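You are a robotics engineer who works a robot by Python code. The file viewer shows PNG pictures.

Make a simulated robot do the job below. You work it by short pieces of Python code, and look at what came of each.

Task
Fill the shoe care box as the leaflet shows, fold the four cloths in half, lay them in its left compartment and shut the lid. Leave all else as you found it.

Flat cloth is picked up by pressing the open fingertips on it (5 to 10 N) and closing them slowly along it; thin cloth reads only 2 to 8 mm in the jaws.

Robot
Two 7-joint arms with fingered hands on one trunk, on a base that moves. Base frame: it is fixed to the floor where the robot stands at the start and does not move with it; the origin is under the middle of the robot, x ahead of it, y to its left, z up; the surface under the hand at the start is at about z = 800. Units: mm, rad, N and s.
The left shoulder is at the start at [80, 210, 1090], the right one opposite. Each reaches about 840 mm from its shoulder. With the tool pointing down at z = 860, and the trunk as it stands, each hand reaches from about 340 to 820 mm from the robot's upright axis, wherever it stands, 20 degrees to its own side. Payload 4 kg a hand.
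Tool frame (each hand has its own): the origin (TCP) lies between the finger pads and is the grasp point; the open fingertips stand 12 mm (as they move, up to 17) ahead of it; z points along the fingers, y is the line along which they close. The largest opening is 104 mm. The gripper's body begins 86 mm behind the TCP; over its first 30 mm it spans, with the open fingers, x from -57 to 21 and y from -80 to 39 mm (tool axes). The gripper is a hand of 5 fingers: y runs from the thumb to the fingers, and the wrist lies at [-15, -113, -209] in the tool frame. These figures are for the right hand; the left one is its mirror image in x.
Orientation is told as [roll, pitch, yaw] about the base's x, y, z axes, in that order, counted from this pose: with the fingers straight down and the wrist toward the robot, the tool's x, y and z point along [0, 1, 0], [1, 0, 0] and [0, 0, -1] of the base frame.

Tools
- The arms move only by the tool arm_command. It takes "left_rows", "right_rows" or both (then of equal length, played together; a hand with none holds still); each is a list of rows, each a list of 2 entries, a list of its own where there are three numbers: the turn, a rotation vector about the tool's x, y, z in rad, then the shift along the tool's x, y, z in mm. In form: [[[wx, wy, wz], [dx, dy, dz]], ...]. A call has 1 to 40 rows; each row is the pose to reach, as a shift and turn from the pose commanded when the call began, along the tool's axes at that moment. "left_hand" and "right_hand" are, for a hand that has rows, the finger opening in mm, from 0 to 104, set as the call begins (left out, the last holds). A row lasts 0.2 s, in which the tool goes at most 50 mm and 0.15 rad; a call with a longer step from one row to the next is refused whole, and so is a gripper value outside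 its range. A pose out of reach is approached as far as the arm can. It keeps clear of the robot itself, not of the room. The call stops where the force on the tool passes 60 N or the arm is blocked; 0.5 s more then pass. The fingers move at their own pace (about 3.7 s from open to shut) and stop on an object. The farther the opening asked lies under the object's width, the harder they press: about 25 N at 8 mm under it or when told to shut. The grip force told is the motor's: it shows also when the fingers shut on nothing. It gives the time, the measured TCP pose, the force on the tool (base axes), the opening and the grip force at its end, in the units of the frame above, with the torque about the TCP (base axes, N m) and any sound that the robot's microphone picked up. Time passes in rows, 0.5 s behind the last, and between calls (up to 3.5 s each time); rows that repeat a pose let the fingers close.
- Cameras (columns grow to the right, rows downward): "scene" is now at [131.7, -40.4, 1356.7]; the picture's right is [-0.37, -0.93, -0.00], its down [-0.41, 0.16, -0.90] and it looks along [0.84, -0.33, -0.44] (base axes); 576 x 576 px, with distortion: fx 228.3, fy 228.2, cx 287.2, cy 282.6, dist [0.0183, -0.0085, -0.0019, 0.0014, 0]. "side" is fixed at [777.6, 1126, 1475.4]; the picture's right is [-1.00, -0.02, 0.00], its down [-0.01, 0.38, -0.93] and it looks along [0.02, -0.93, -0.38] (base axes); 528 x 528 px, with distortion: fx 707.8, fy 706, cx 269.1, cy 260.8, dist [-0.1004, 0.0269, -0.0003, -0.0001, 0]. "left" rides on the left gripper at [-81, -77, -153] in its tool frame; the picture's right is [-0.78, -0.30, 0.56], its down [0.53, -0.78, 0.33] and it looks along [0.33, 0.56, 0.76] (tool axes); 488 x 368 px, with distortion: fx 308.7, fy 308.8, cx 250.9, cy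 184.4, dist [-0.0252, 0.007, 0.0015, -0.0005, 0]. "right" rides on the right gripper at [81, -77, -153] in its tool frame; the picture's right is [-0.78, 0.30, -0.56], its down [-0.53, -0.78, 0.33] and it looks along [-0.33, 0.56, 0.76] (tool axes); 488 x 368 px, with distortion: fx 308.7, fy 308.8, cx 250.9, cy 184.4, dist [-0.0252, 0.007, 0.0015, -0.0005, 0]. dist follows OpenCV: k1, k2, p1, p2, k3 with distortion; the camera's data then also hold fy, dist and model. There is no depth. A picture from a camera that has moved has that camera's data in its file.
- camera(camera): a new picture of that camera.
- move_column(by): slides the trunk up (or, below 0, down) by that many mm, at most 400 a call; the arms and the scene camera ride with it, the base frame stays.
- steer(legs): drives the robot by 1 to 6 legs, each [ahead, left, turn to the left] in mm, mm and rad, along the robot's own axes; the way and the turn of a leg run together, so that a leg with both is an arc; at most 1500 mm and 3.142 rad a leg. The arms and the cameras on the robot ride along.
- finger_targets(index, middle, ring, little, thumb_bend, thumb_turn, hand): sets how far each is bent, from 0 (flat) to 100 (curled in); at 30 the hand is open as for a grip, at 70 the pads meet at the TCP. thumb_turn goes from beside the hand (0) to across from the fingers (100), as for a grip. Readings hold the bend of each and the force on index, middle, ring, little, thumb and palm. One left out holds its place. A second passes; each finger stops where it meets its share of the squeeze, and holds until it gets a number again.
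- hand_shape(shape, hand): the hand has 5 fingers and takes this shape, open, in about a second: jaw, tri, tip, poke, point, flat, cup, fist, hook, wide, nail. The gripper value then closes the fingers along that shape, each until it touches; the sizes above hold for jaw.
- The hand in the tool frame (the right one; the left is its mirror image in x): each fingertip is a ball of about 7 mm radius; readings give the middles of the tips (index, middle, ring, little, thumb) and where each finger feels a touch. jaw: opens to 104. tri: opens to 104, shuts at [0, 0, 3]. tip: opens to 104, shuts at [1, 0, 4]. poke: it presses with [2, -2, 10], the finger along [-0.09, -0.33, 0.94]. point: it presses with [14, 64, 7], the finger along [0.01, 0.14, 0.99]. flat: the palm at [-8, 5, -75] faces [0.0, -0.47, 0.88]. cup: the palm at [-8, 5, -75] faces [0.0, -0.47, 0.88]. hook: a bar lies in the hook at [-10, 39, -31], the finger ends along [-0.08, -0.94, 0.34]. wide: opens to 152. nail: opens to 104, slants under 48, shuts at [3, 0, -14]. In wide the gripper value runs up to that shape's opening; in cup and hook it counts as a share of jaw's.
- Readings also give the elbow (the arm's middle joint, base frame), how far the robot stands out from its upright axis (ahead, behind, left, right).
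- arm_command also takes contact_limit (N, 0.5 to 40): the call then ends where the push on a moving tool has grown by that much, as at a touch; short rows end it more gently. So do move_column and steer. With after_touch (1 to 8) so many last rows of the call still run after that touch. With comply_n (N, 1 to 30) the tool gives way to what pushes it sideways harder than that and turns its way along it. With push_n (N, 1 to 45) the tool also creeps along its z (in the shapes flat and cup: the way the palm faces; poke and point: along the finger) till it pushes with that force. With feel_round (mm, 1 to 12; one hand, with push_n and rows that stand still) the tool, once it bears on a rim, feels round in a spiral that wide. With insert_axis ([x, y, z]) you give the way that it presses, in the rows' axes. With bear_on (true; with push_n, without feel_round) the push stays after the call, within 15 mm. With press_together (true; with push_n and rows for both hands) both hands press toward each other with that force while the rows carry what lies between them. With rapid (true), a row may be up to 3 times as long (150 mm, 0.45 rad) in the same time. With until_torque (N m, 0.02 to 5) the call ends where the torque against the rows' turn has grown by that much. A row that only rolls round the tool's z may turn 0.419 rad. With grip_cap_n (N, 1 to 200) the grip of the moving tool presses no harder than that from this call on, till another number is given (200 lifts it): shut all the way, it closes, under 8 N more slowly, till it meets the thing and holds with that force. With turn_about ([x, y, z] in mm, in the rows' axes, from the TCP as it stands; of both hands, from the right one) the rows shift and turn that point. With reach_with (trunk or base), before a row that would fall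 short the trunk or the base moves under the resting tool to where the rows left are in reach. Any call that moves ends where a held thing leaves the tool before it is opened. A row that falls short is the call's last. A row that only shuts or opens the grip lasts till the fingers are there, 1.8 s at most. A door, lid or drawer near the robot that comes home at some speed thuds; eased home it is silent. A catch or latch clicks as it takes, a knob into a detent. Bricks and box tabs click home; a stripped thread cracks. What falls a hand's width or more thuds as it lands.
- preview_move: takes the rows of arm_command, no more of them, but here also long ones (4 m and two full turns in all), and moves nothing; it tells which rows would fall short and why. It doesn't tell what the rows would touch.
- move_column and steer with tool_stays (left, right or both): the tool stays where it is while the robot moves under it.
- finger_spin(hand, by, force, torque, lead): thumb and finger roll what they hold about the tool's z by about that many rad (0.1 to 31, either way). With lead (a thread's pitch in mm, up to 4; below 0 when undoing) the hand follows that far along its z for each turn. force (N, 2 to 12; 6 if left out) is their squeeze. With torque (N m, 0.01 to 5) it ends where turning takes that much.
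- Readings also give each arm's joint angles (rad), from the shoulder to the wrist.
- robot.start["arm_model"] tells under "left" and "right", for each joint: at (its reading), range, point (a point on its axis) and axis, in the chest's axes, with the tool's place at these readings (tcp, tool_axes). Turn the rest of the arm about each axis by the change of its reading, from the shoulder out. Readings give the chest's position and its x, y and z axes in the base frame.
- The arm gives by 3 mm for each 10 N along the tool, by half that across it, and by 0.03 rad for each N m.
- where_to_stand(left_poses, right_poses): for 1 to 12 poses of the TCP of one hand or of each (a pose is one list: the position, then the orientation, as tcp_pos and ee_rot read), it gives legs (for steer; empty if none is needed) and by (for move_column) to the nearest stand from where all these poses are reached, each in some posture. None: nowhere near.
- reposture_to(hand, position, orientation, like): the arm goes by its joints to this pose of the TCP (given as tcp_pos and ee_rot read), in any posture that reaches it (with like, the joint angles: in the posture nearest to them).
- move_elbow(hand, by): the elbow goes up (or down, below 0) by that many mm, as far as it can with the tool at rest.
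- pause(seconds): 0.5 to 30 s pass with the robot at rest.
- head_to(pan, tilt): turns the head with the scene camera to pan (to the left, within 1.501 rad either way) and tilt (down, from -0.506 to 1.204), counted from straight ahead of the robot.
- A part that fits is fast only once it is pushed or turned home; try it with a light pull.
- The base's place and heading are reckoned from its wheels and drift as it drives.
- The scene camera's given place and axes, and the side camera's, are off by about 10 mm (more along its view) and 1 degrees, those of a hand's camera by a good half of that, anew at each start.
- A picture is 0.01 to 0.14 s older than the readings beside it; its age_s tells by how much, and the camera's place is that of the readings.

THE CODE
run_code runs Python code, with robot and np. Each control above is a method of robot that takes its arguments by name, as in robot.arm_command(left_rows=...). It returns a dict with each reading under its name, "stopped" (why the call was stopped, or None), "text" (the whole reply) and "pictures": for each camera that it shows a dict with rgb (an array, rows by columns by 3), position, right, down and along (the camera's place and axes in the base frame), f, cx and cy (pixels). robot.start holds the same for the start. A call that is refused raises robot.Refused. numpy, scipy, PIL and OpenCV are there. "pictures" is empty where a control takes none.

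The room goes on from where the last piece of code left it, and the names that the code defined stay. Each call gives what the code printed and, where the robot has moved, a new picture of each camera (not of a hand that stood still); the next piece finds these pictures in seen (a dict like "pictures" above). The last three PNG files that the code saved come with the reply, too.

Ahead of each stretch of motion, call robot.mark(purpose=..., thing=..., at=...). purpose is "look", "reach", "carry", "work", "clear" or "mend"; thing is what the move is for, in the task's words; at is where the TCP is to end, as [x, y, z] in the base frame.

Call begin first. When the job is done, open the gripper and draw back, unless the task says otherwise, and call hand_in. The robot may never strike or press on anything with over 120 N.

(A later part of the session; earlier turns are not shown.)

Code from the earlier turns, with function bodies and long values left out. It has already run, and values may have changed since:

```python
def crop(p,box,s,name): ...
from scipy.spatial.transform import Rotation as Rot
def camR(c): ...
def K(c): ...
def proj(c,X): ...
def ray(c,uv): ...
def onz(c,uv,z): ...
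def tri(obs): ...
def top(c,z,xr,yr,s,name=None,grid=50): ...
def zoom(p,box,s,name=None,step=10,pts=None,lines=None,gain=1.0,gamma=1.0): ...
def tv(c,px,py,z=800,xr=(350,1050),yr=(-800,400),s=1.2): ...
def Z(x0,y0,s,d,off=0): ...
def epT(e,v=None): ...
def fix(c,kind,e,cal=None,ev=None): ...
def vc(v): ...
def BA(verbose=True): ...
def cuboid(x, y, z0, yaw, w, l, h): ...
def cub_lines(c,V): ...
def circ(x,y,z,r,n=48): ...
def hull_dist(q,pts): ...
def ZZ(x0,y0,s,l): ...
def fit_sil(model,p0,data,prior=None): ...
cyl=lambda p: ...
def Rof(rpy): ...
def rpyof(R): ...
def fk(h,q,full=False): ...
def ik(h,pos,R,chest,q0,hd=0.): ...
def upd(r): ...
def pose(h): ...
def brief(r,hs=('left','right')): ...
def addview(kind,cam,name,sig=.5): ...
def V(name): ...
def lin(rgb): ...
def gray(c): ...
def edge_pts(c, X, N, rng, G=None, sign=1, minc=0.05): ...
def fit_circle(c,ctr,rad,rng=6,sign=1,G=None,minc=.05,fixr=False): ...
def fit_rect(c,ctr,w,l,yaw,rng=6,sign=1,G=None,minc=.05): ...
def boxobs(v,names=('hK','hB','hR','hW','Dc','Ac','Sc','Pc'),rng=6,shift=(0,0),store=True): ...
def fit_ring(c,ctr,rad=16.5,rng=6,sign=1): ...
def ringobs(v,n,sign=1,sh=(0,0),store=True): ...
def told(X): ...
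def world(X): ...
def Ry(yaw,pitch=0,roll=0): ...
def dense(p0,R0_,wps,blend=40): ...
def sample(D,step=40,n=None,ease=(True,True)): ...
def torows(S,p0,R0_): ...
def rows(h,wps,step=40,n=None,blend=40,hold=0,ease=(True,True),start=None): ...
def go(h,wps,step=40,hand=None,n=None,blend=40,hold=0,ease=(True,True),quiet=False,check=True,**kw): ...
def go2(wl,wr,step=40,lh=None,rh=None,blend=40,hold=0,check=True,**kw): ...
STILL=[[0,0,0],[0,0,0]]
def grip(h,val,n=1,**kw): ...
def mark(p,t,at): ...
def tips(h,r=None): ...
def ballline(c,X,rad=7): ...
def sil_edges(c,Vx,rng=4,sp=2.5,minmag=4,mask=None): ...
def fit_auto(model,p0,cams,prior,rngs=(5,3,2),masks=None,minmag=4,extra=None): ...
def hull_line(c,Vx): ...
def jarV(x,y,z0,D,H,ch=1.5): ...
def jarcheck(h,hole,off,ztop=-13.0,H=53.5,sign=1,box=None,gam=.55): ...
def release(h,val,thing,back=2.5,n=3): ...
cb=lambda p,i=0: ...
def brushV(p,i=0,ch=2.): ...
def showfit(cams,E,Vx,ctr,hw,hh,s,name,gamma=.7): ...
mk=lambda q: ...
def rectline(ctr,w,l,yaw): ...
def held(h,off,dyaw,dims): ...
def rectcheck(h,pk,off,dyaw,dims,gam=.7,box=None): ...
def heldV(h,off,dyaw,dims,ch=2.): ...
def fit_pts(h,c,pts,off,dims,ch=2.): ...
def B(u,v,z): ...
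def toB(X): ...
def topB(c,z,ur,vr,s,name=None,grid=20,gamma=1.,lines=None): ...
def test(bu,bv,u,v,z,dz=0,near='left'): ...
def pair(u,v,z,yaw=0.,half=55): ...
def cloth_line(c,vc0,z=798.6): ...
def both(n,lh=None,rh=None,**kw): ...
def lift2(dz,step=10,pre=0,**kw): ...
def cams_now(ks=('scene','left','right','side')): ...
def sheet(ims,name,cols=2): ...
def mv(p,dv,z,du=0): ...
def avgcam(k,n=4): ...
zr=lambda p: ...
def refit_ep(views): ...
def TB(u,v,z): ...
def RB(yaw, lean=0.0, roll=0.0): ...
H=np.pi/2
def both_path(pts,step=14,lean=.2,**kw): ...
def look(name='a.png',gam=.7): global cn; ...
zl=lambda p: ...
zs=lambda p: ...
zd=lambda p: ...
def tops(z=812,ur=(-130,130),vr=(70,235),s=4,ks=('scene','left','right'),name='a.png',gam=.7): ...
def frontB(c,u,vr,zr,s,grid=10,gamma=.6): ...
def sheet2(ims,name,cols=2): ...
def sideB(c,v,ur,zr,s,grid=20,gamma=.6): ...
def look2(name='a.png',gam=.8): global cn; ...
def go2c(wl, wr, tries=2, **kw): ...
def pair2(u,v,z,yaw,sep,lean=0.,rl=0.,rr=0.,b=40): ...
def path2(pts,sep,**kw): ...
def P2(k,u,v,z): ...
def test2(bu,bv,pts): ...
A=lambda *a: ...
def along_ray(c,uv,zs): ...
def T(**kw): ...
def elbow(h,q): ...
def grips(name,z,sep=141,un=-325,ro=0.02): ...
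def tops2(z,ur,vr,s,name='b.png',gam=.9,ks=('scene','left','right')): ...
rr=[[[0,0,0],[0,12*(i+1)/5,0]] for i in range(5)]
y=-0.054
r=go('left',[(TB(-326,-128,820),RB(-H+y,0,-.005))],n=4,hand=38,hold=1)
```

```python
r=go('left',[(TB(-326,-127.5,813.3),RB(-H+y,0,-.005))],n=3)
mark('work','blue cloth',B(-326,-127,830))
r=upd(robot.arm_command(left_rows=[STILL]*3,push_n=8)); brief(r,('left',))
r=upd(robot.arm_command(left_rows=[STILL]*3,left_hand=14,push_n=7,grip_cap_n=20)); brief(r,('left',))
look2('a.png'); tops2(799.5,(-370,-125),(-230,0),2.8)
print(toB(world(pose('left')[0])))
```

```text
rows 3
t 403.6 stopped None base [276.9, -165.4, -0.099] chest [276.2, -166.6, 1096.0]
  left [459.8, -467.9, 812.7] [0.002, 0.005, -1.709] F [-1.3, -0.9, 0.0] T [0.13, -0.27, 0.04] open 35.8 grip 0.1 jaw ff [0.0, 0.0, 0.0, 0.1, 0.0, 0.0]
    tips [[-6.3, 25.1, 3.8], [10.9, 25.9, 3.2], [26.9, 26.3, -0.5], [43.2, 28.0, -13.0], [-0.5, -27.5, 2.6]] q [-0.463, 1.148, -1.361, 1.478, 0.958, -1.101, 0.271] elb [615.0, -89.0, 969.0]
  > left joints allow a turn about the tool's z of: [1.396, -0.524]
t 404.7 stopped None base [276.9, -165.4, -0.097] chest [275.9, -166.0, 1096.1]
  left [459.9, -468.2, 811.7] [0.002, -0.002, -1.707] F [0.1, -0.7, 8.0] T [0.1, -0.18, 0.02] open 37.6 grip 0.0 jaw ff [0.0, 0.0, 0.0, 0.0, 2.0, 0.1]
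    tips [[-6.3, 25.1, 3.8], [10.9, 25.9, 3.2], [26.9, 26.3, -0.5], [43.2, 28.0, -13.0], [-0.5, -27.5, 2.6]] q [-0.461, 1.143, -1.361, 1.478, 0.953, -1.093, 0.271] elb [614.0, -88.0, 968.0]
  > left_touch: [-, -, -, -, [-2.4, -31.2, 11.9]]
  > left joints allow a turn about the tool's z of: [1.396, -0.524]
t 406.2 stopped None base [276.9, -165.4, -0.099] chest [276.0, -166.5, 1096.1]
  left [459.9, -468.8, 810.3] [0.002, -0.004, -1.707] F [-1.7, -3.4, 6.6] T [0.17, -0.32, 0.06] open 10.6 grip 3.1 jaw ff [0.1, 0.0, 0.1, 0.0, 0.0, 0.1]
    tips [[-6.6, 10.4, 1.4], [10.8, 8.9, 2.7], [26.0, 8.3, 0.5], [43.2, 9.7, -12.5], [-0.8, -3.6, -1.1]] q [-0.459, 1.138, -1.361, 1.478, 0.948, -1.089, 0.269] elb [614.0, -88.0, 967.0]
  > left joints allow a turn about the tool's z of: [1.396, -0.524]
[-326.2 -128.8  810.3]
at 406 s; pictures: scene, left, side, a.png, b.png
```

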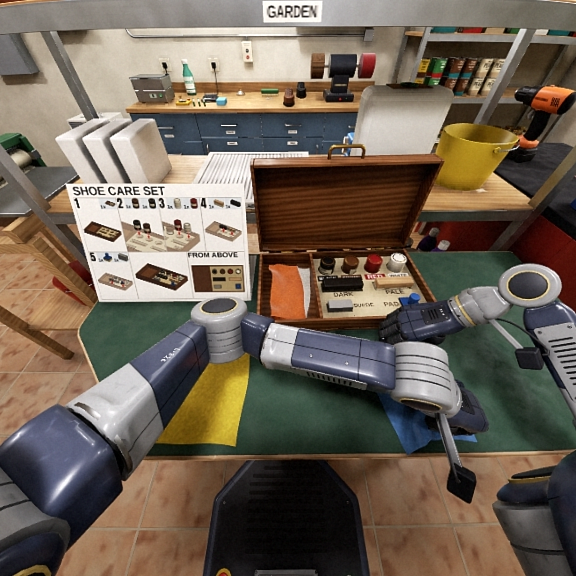

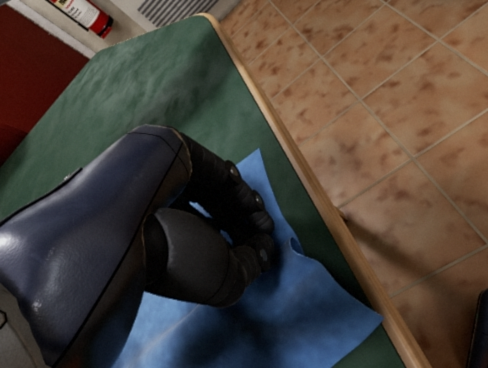

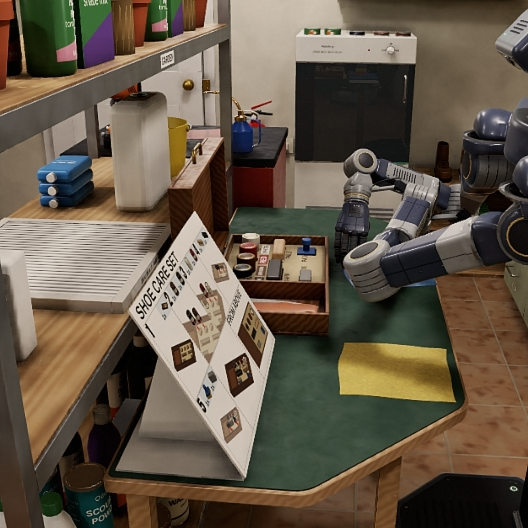

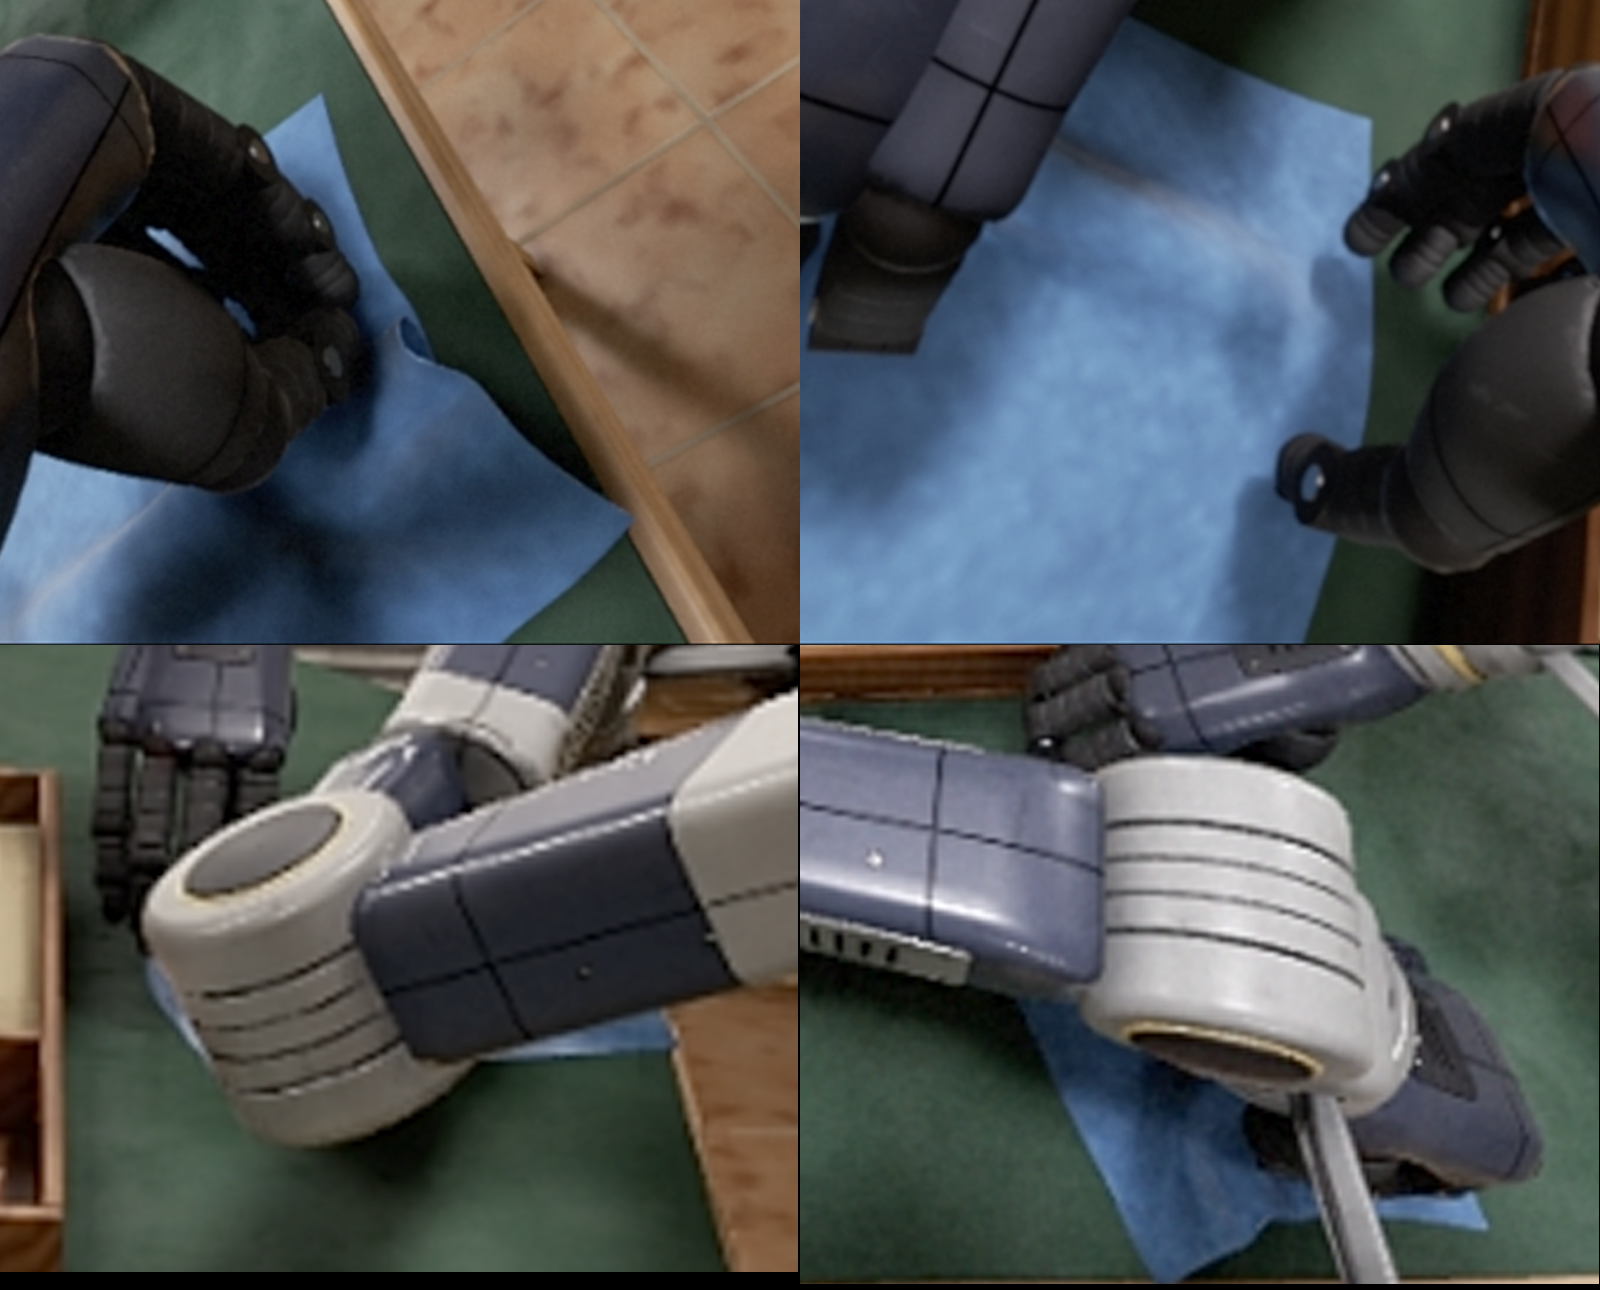

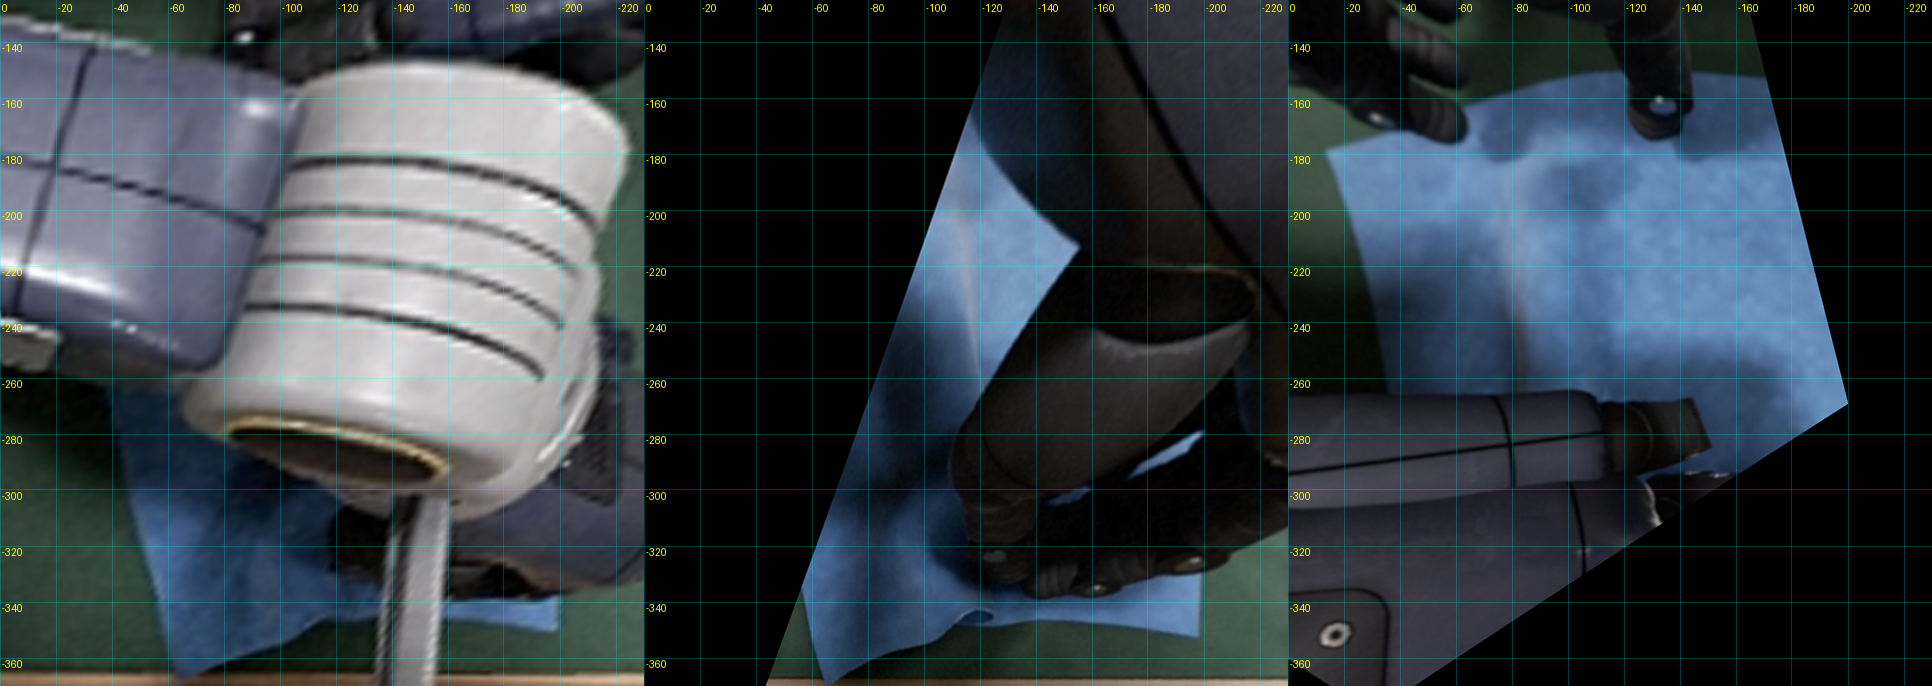

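```python
mark('mend','blue cloth',B(-322,-118,812))
y=0.03
r=go('left',[(TB(-326,-129,832),RB(-H-.03,0,0))],n=3,hold=1)
if r['stopped']: r=go('left',[(TB(-326,-129,832),RB(-H-.03,0,0))],n=2)
r=go('left',[(TB(-323,-118,830),RB(-H+y,0,0))],n=4,hand=46,hold=2)
look2('a.png'); tops2(799.5,(-370,-125),(-230,0),2.8)
print(toB(world(pose('left')[0])))
```

```text
rows 4
t 407.3 stopped stopped in row 4 (left hand): the held thing left the tool; the commanded pose is now the measured one base [276.9, -165.4, -0.097] chest [276.2, -166.6, 1096.0]
  left [459.4, -467.7, 828.9] [-0.002, 0.002, -1.686] F [-1.0, -0.2, 0.0] T [0.15, -0.23, -0.1] open 12.6 grip 0.1 jaw ff [0.0, 0.1, 0.0, 0.0, 0.0, 0.1]
    tips [[-6.1, 13.7, 4.3], [11.6, 13.8, 4.2], [27.4, 13.4, 0.1], [42.7, 15.2, -12.3], [0.1, -14.2, 2.4]] q [-0.468, 1.169, -1.332, 1.497, 0.96, -1.14, 0.305] elb [616.0, -92.0, 975.0]
  > left joints allow a turn about the tool's z of: [1.396, -0.524]
  > stopped in row 4 (left hand): the held thing left the tool; the commanded pose is now the measured one
rows 2
t 407.9 stopped None base [276.9, -165.4, -0.099] chest [276.2, -166.6, 1096.0]
  left [459.5, -468.6, 831.7] [-0.002, 0.002, -1.684] F [-0.3, 0.5, 0.1] T [0.04, -0.13, -0.15] open 14.0 grip 0.0 jaw ff [0.1, 0.0, 0.0, 0.1, 0.1, 0.0]
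    tips [[-6.1, 13.7, 4.3], [11.6, 13.8, 4.2], [27.4, 13.4, 0.1], [43.0, 17.0, -11.9], [0.3, -14.8, 3.6]] q [-0.471, 1.175, -1.326, 1.496, 0.963, -1.145, 0.305] elb [616.0, -93.0, 976.0]
  > left joints allow a turn about the tool's z of: [1.396, -0.524]
rows 6
t 409.1 stopped None base [276.9, -165.4, -0.099] chest [276.2, -166.5, 1096.0]
  left [464.3, -458.2, 829.8] [0.002, -0.004, -1.621] F [-0.2, -1.6, 0.1] T [0.27, -0.17, -0.12] open 45.8 grip 0.0 jaw ff [0.0, 0.0, 0.1, 0.1, 0.0, 0.0]
    tips [[-6.5, 30.5, 4.6], [10.9, 30.9, 4.1], [27.0, 30.4, -0.4], [42.8, 31.8, -12.9], [-0.4, -31.3, 2.4]] q [-0.438, 1.155, -1.34, 1.553, 0.899, -1.168, 0.393] elb [618.0, -83.0, 971.0]
  > left joints allow a turn about the tool's z of: [1.571, -0.524]
[-322.7 -117.9  829.8]
at 409 s; pictures: scene, left, side, a.png, b.png
```

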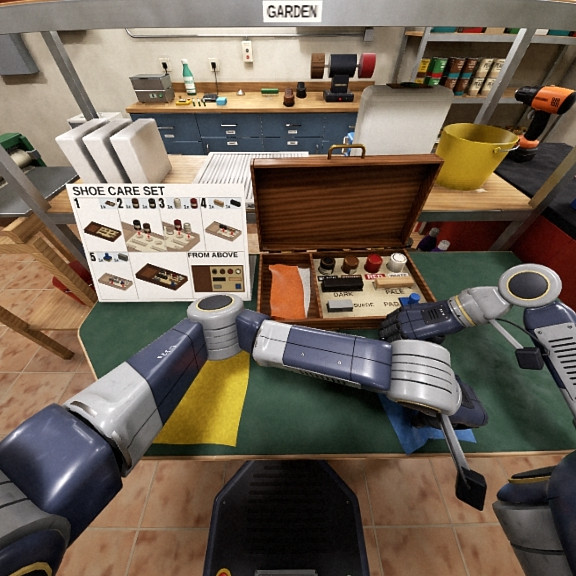

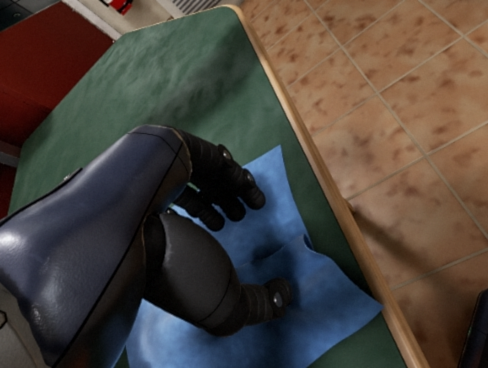

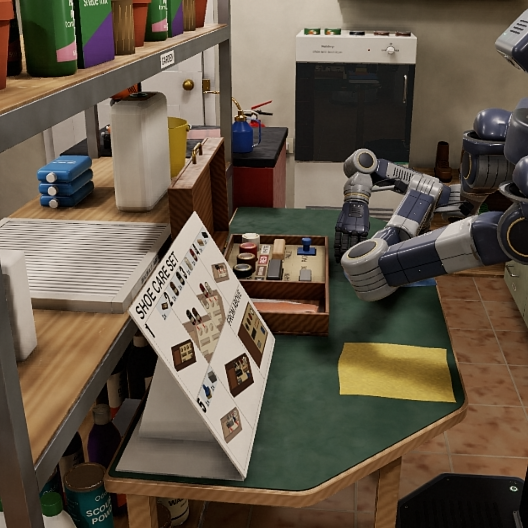

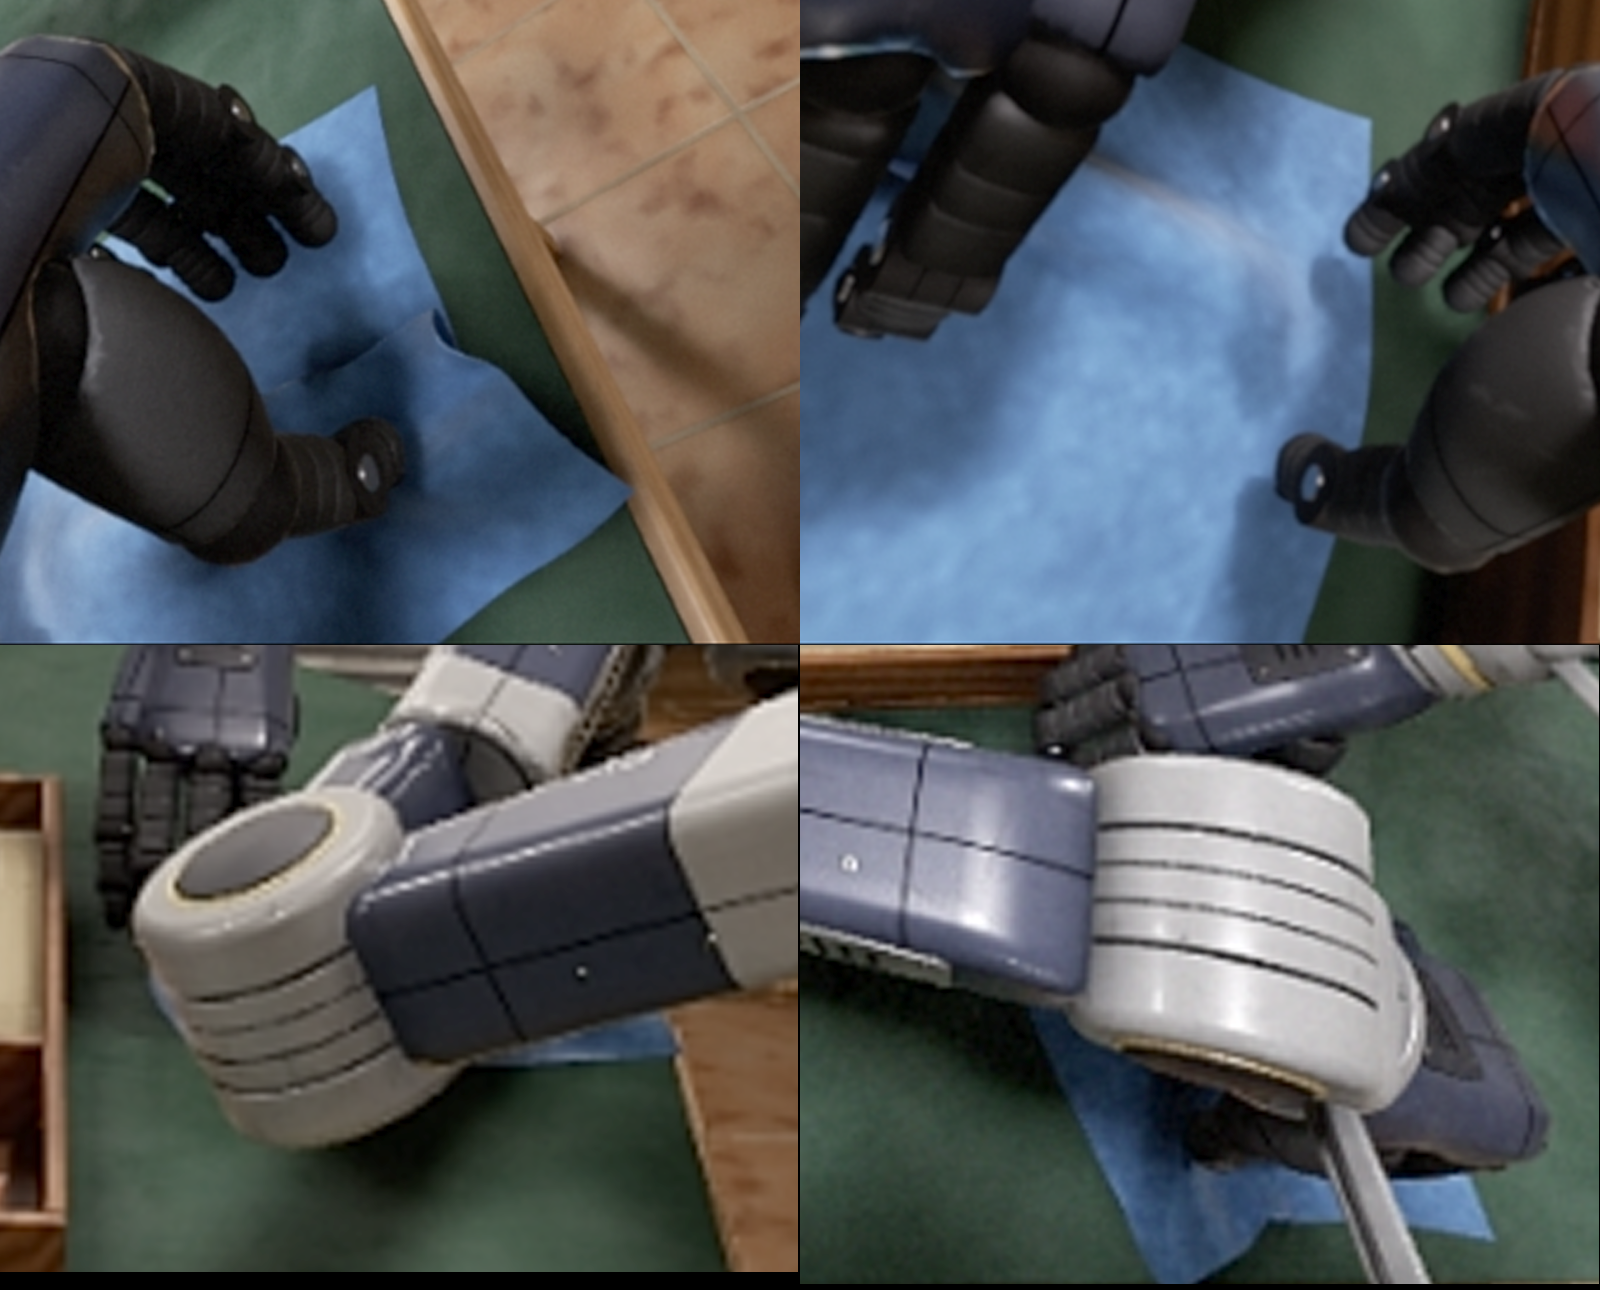

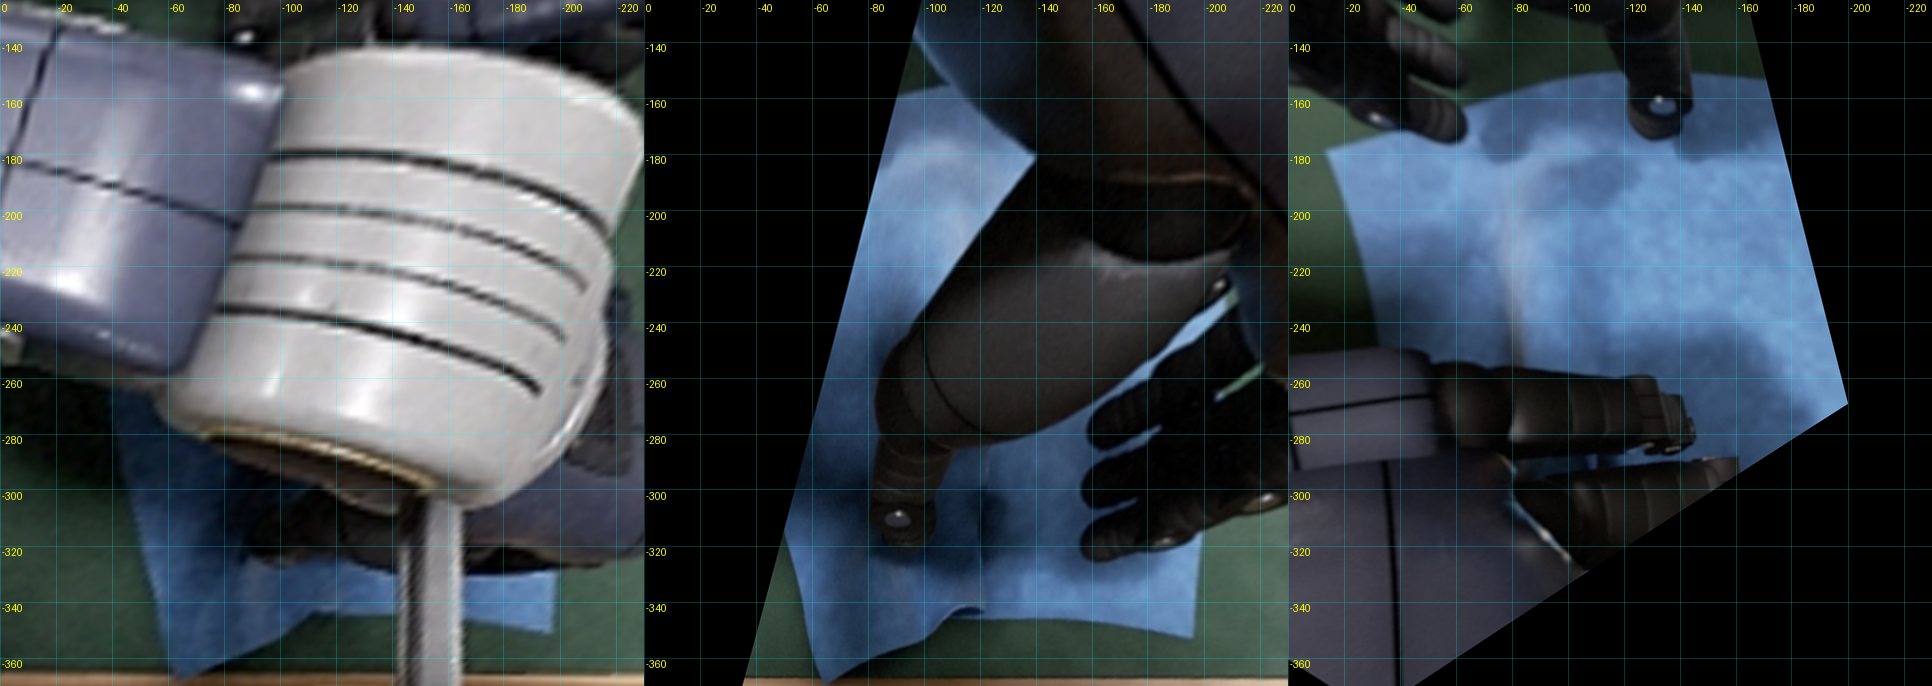

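```python
r=go('left',[(TB(-323,-115,813.3),RB(-H+y,0,0.015))],n=3)
r=upd(robot.arm_command(left_rows=[STILL]*3,push_n=7)); brief(r,('left',))
rr=[[[0,0,0],[0,4*(i+1)/10,0]] for i in range(10)]
r=upd(robot.arm_command(left_rows=rr,left_hand=100,push_n=6)); brief(r,('left',))
look2('a.png'); tops2(799.5,(-370,-125),(-230,0),2.8)
print(toB(world(pose('left')[0])))
```

```text
rows 3
t 410.0 stopped None base [276.9, -165.4, -0.099] chest [276.2, -166.4, 1096.0]
  left [464.1, -455.5, 814.2] [0.002, -0.01, -1.632] F [-0.3, -2.0, 1.6] T [0.46, -0.19, 0.03] open 45.8 grip 0.1 jaw ff [0.0, 0.1, 0.1, 0.1, 0.0, 0.0]
    tips [[-6.5, 30.5, 4.6], [10.9, 30.9, 4.1], [27.0, 30.4, -0.4], [42.8, 31.8, -12.9], [-0.4, -31.3, 2.4]] q [-0.419, 1.115, -1.363, 1.557, 0.871, -1.133, 0.375] elb [616.0, -76.0, 961.0]
  > left joints allow a turn about the tool's z of: [1.571, -0.524]
t 410.9 stopped None base [276.9, -165.4, -0.099] chest [276.1, -166.4, 1096.1]
  left [464.2, -455.7, 811.7] [0.002, -0.012, -1.632] F [-1.5, -0.4, 5.2] T [0.39, -0.17, 0.06] open 46.0 grip 0.2 jaw ff [0.0, 0.0, 0.0, 0.0, 0.4, 0.0]
    tips [[-6.5, 30.5, 4.6], [10.9, 30.9, 4.1], [27.0, 30.4, -0.4], [42.8, 31.8, -12.9], [-0.4, -31.3, 2.4]] q [-0.417, 1.11, -1.367, 1.553, 0.867, -1.126, 0.374] elb [616.0, -76.0, 959.0]
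  > left joints allow a turn about the tool's z of: [1.571, -0.524]
t 414.2 stopped None base [276.9, -165.5, -0.099] chest [276.0, -166.6, 1096.0]
  left [464.1, -460.4, 810.4] [0.002, -0.012, -1.632] F [-1.2, -0.1, 3.3] T [-0.1, -0.18, 0.03] open 94.0 grip 0.0 jaw ff [0.0, 0.0, 0.0, 0.1, 0.0, 0.1]
    tips [[-5.9, 56.9, 3.3], [10.9, 59.4, 4.2], [27.1, 56.6, 0.4], [43.5, 55.9, -17.7], [0.3, -57.1, 1.3]] q [-0.431, 1.11, -1.361, 1.534, 0.867, -1.121, 0.368] elb [614.0, -79.0, 959.0]
  > left joints allow a turn about the tool's z of: [1.571, -0.524]
[-322.7 -120.1  810.4]
at 414 s; pictures: scene, left, side, a.png, b.png
```

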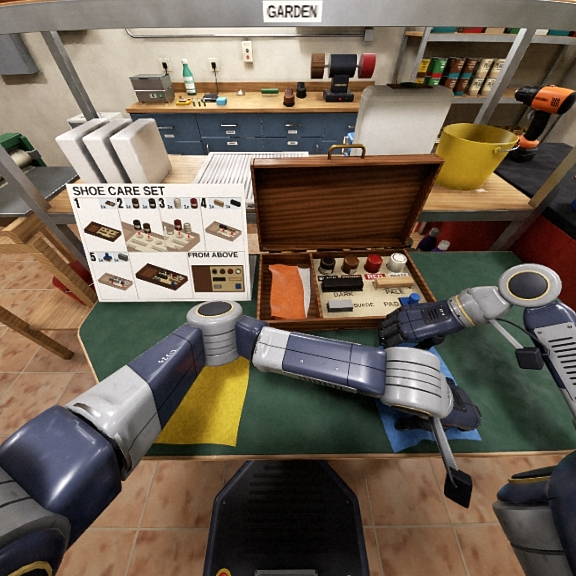

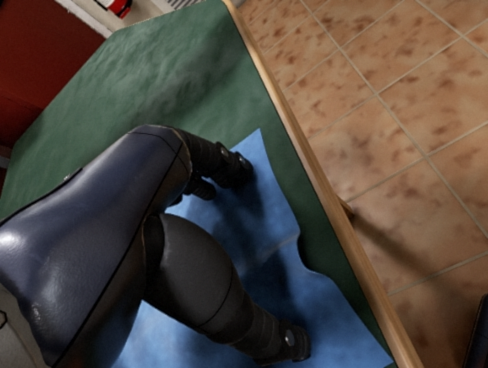

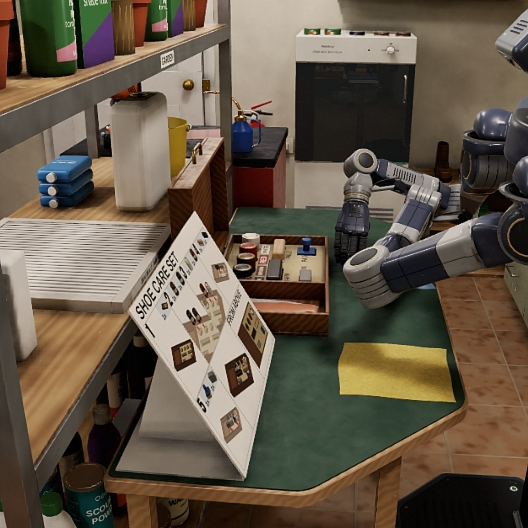

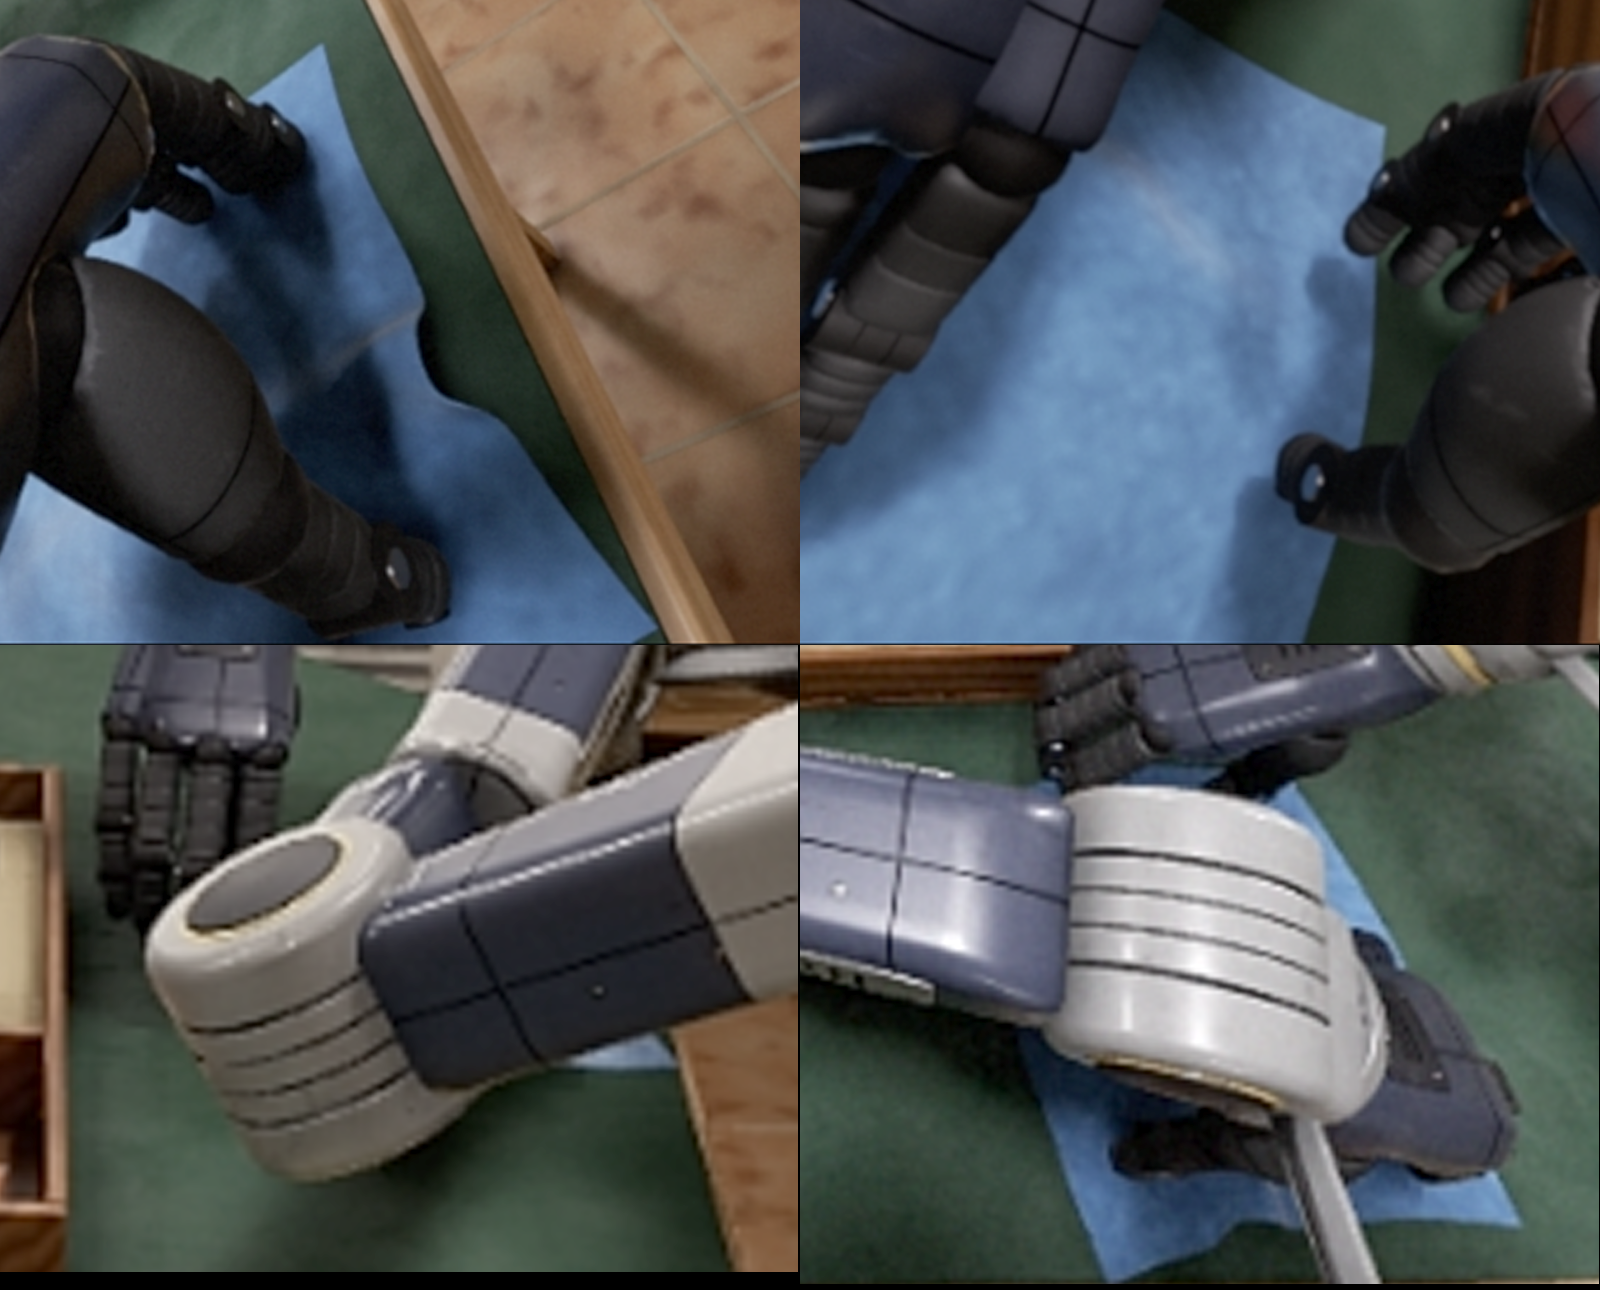

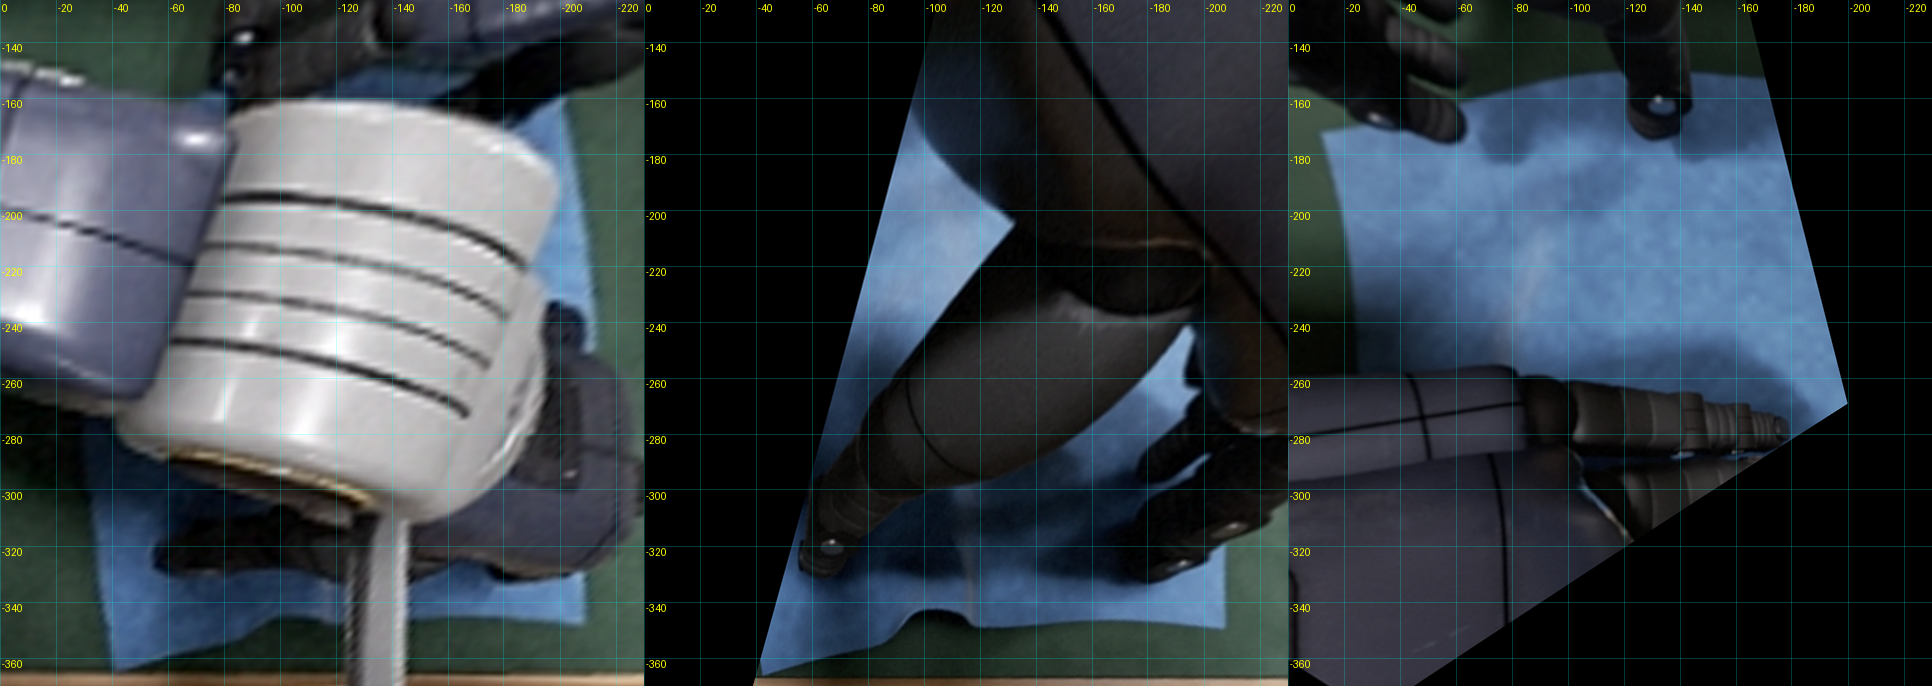

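```python
pl,Rl=pose('left')
# roll about the thumb tip so the fingers come off the cloth, then stroke left
w=Rl.T@(Rot.from_matrix(RB(-H+y,0,0.07)@Rl.T).as_rotvec())
up=0.058*57
rr=[[list(w*(i+1)/2),[0,0,-up*(i+1)/2]] for i in range(2)]+[[list(w),[0,-30*(i+1)/6,-up]] for i in range(6)]
r=upd(robot.arm_command(left_rows=rr,push_n=4)); brief(r,('left',))
look2('a.png'); tops2(799.5,(-370,-125),(-220,10),2.8)
print(toB(world(pose('left')[0])))
```

```text
t 416.5 stopped None base [276.9, -165.4, -0.097] chest [276.0, -166.6, 1096.0]
  left [466.0, -431.1, 814.6] [-0.002, -0.073, -1.621] F [-0.8, -6.0, 5.7] T [0.53, -0.37, -0.09] open 92.0 grip 0.0 jaw ff [0.0, 0.1, 0.0, 0.1, 0.0, 0.1]
    tips [[-5.9, 56.9, 3.3], [11.4, 56.5, 4.5], [27.1, 56.6, 0.4], [43.5, 55.9, -17.7], [-1.2, -47.8, 3.5]] q [-0.298, 1.04, -1.393, 1.698, 0.792, -1.114, 0.394] elb [618.0, -42.0, 941.0]
  > left joints allow a turn about the tool's z of: [2.443, -0.873]
[-323.2  -90.7  814.6]
at 419 s; pictures: scene, left, side, a.png, b.png
```

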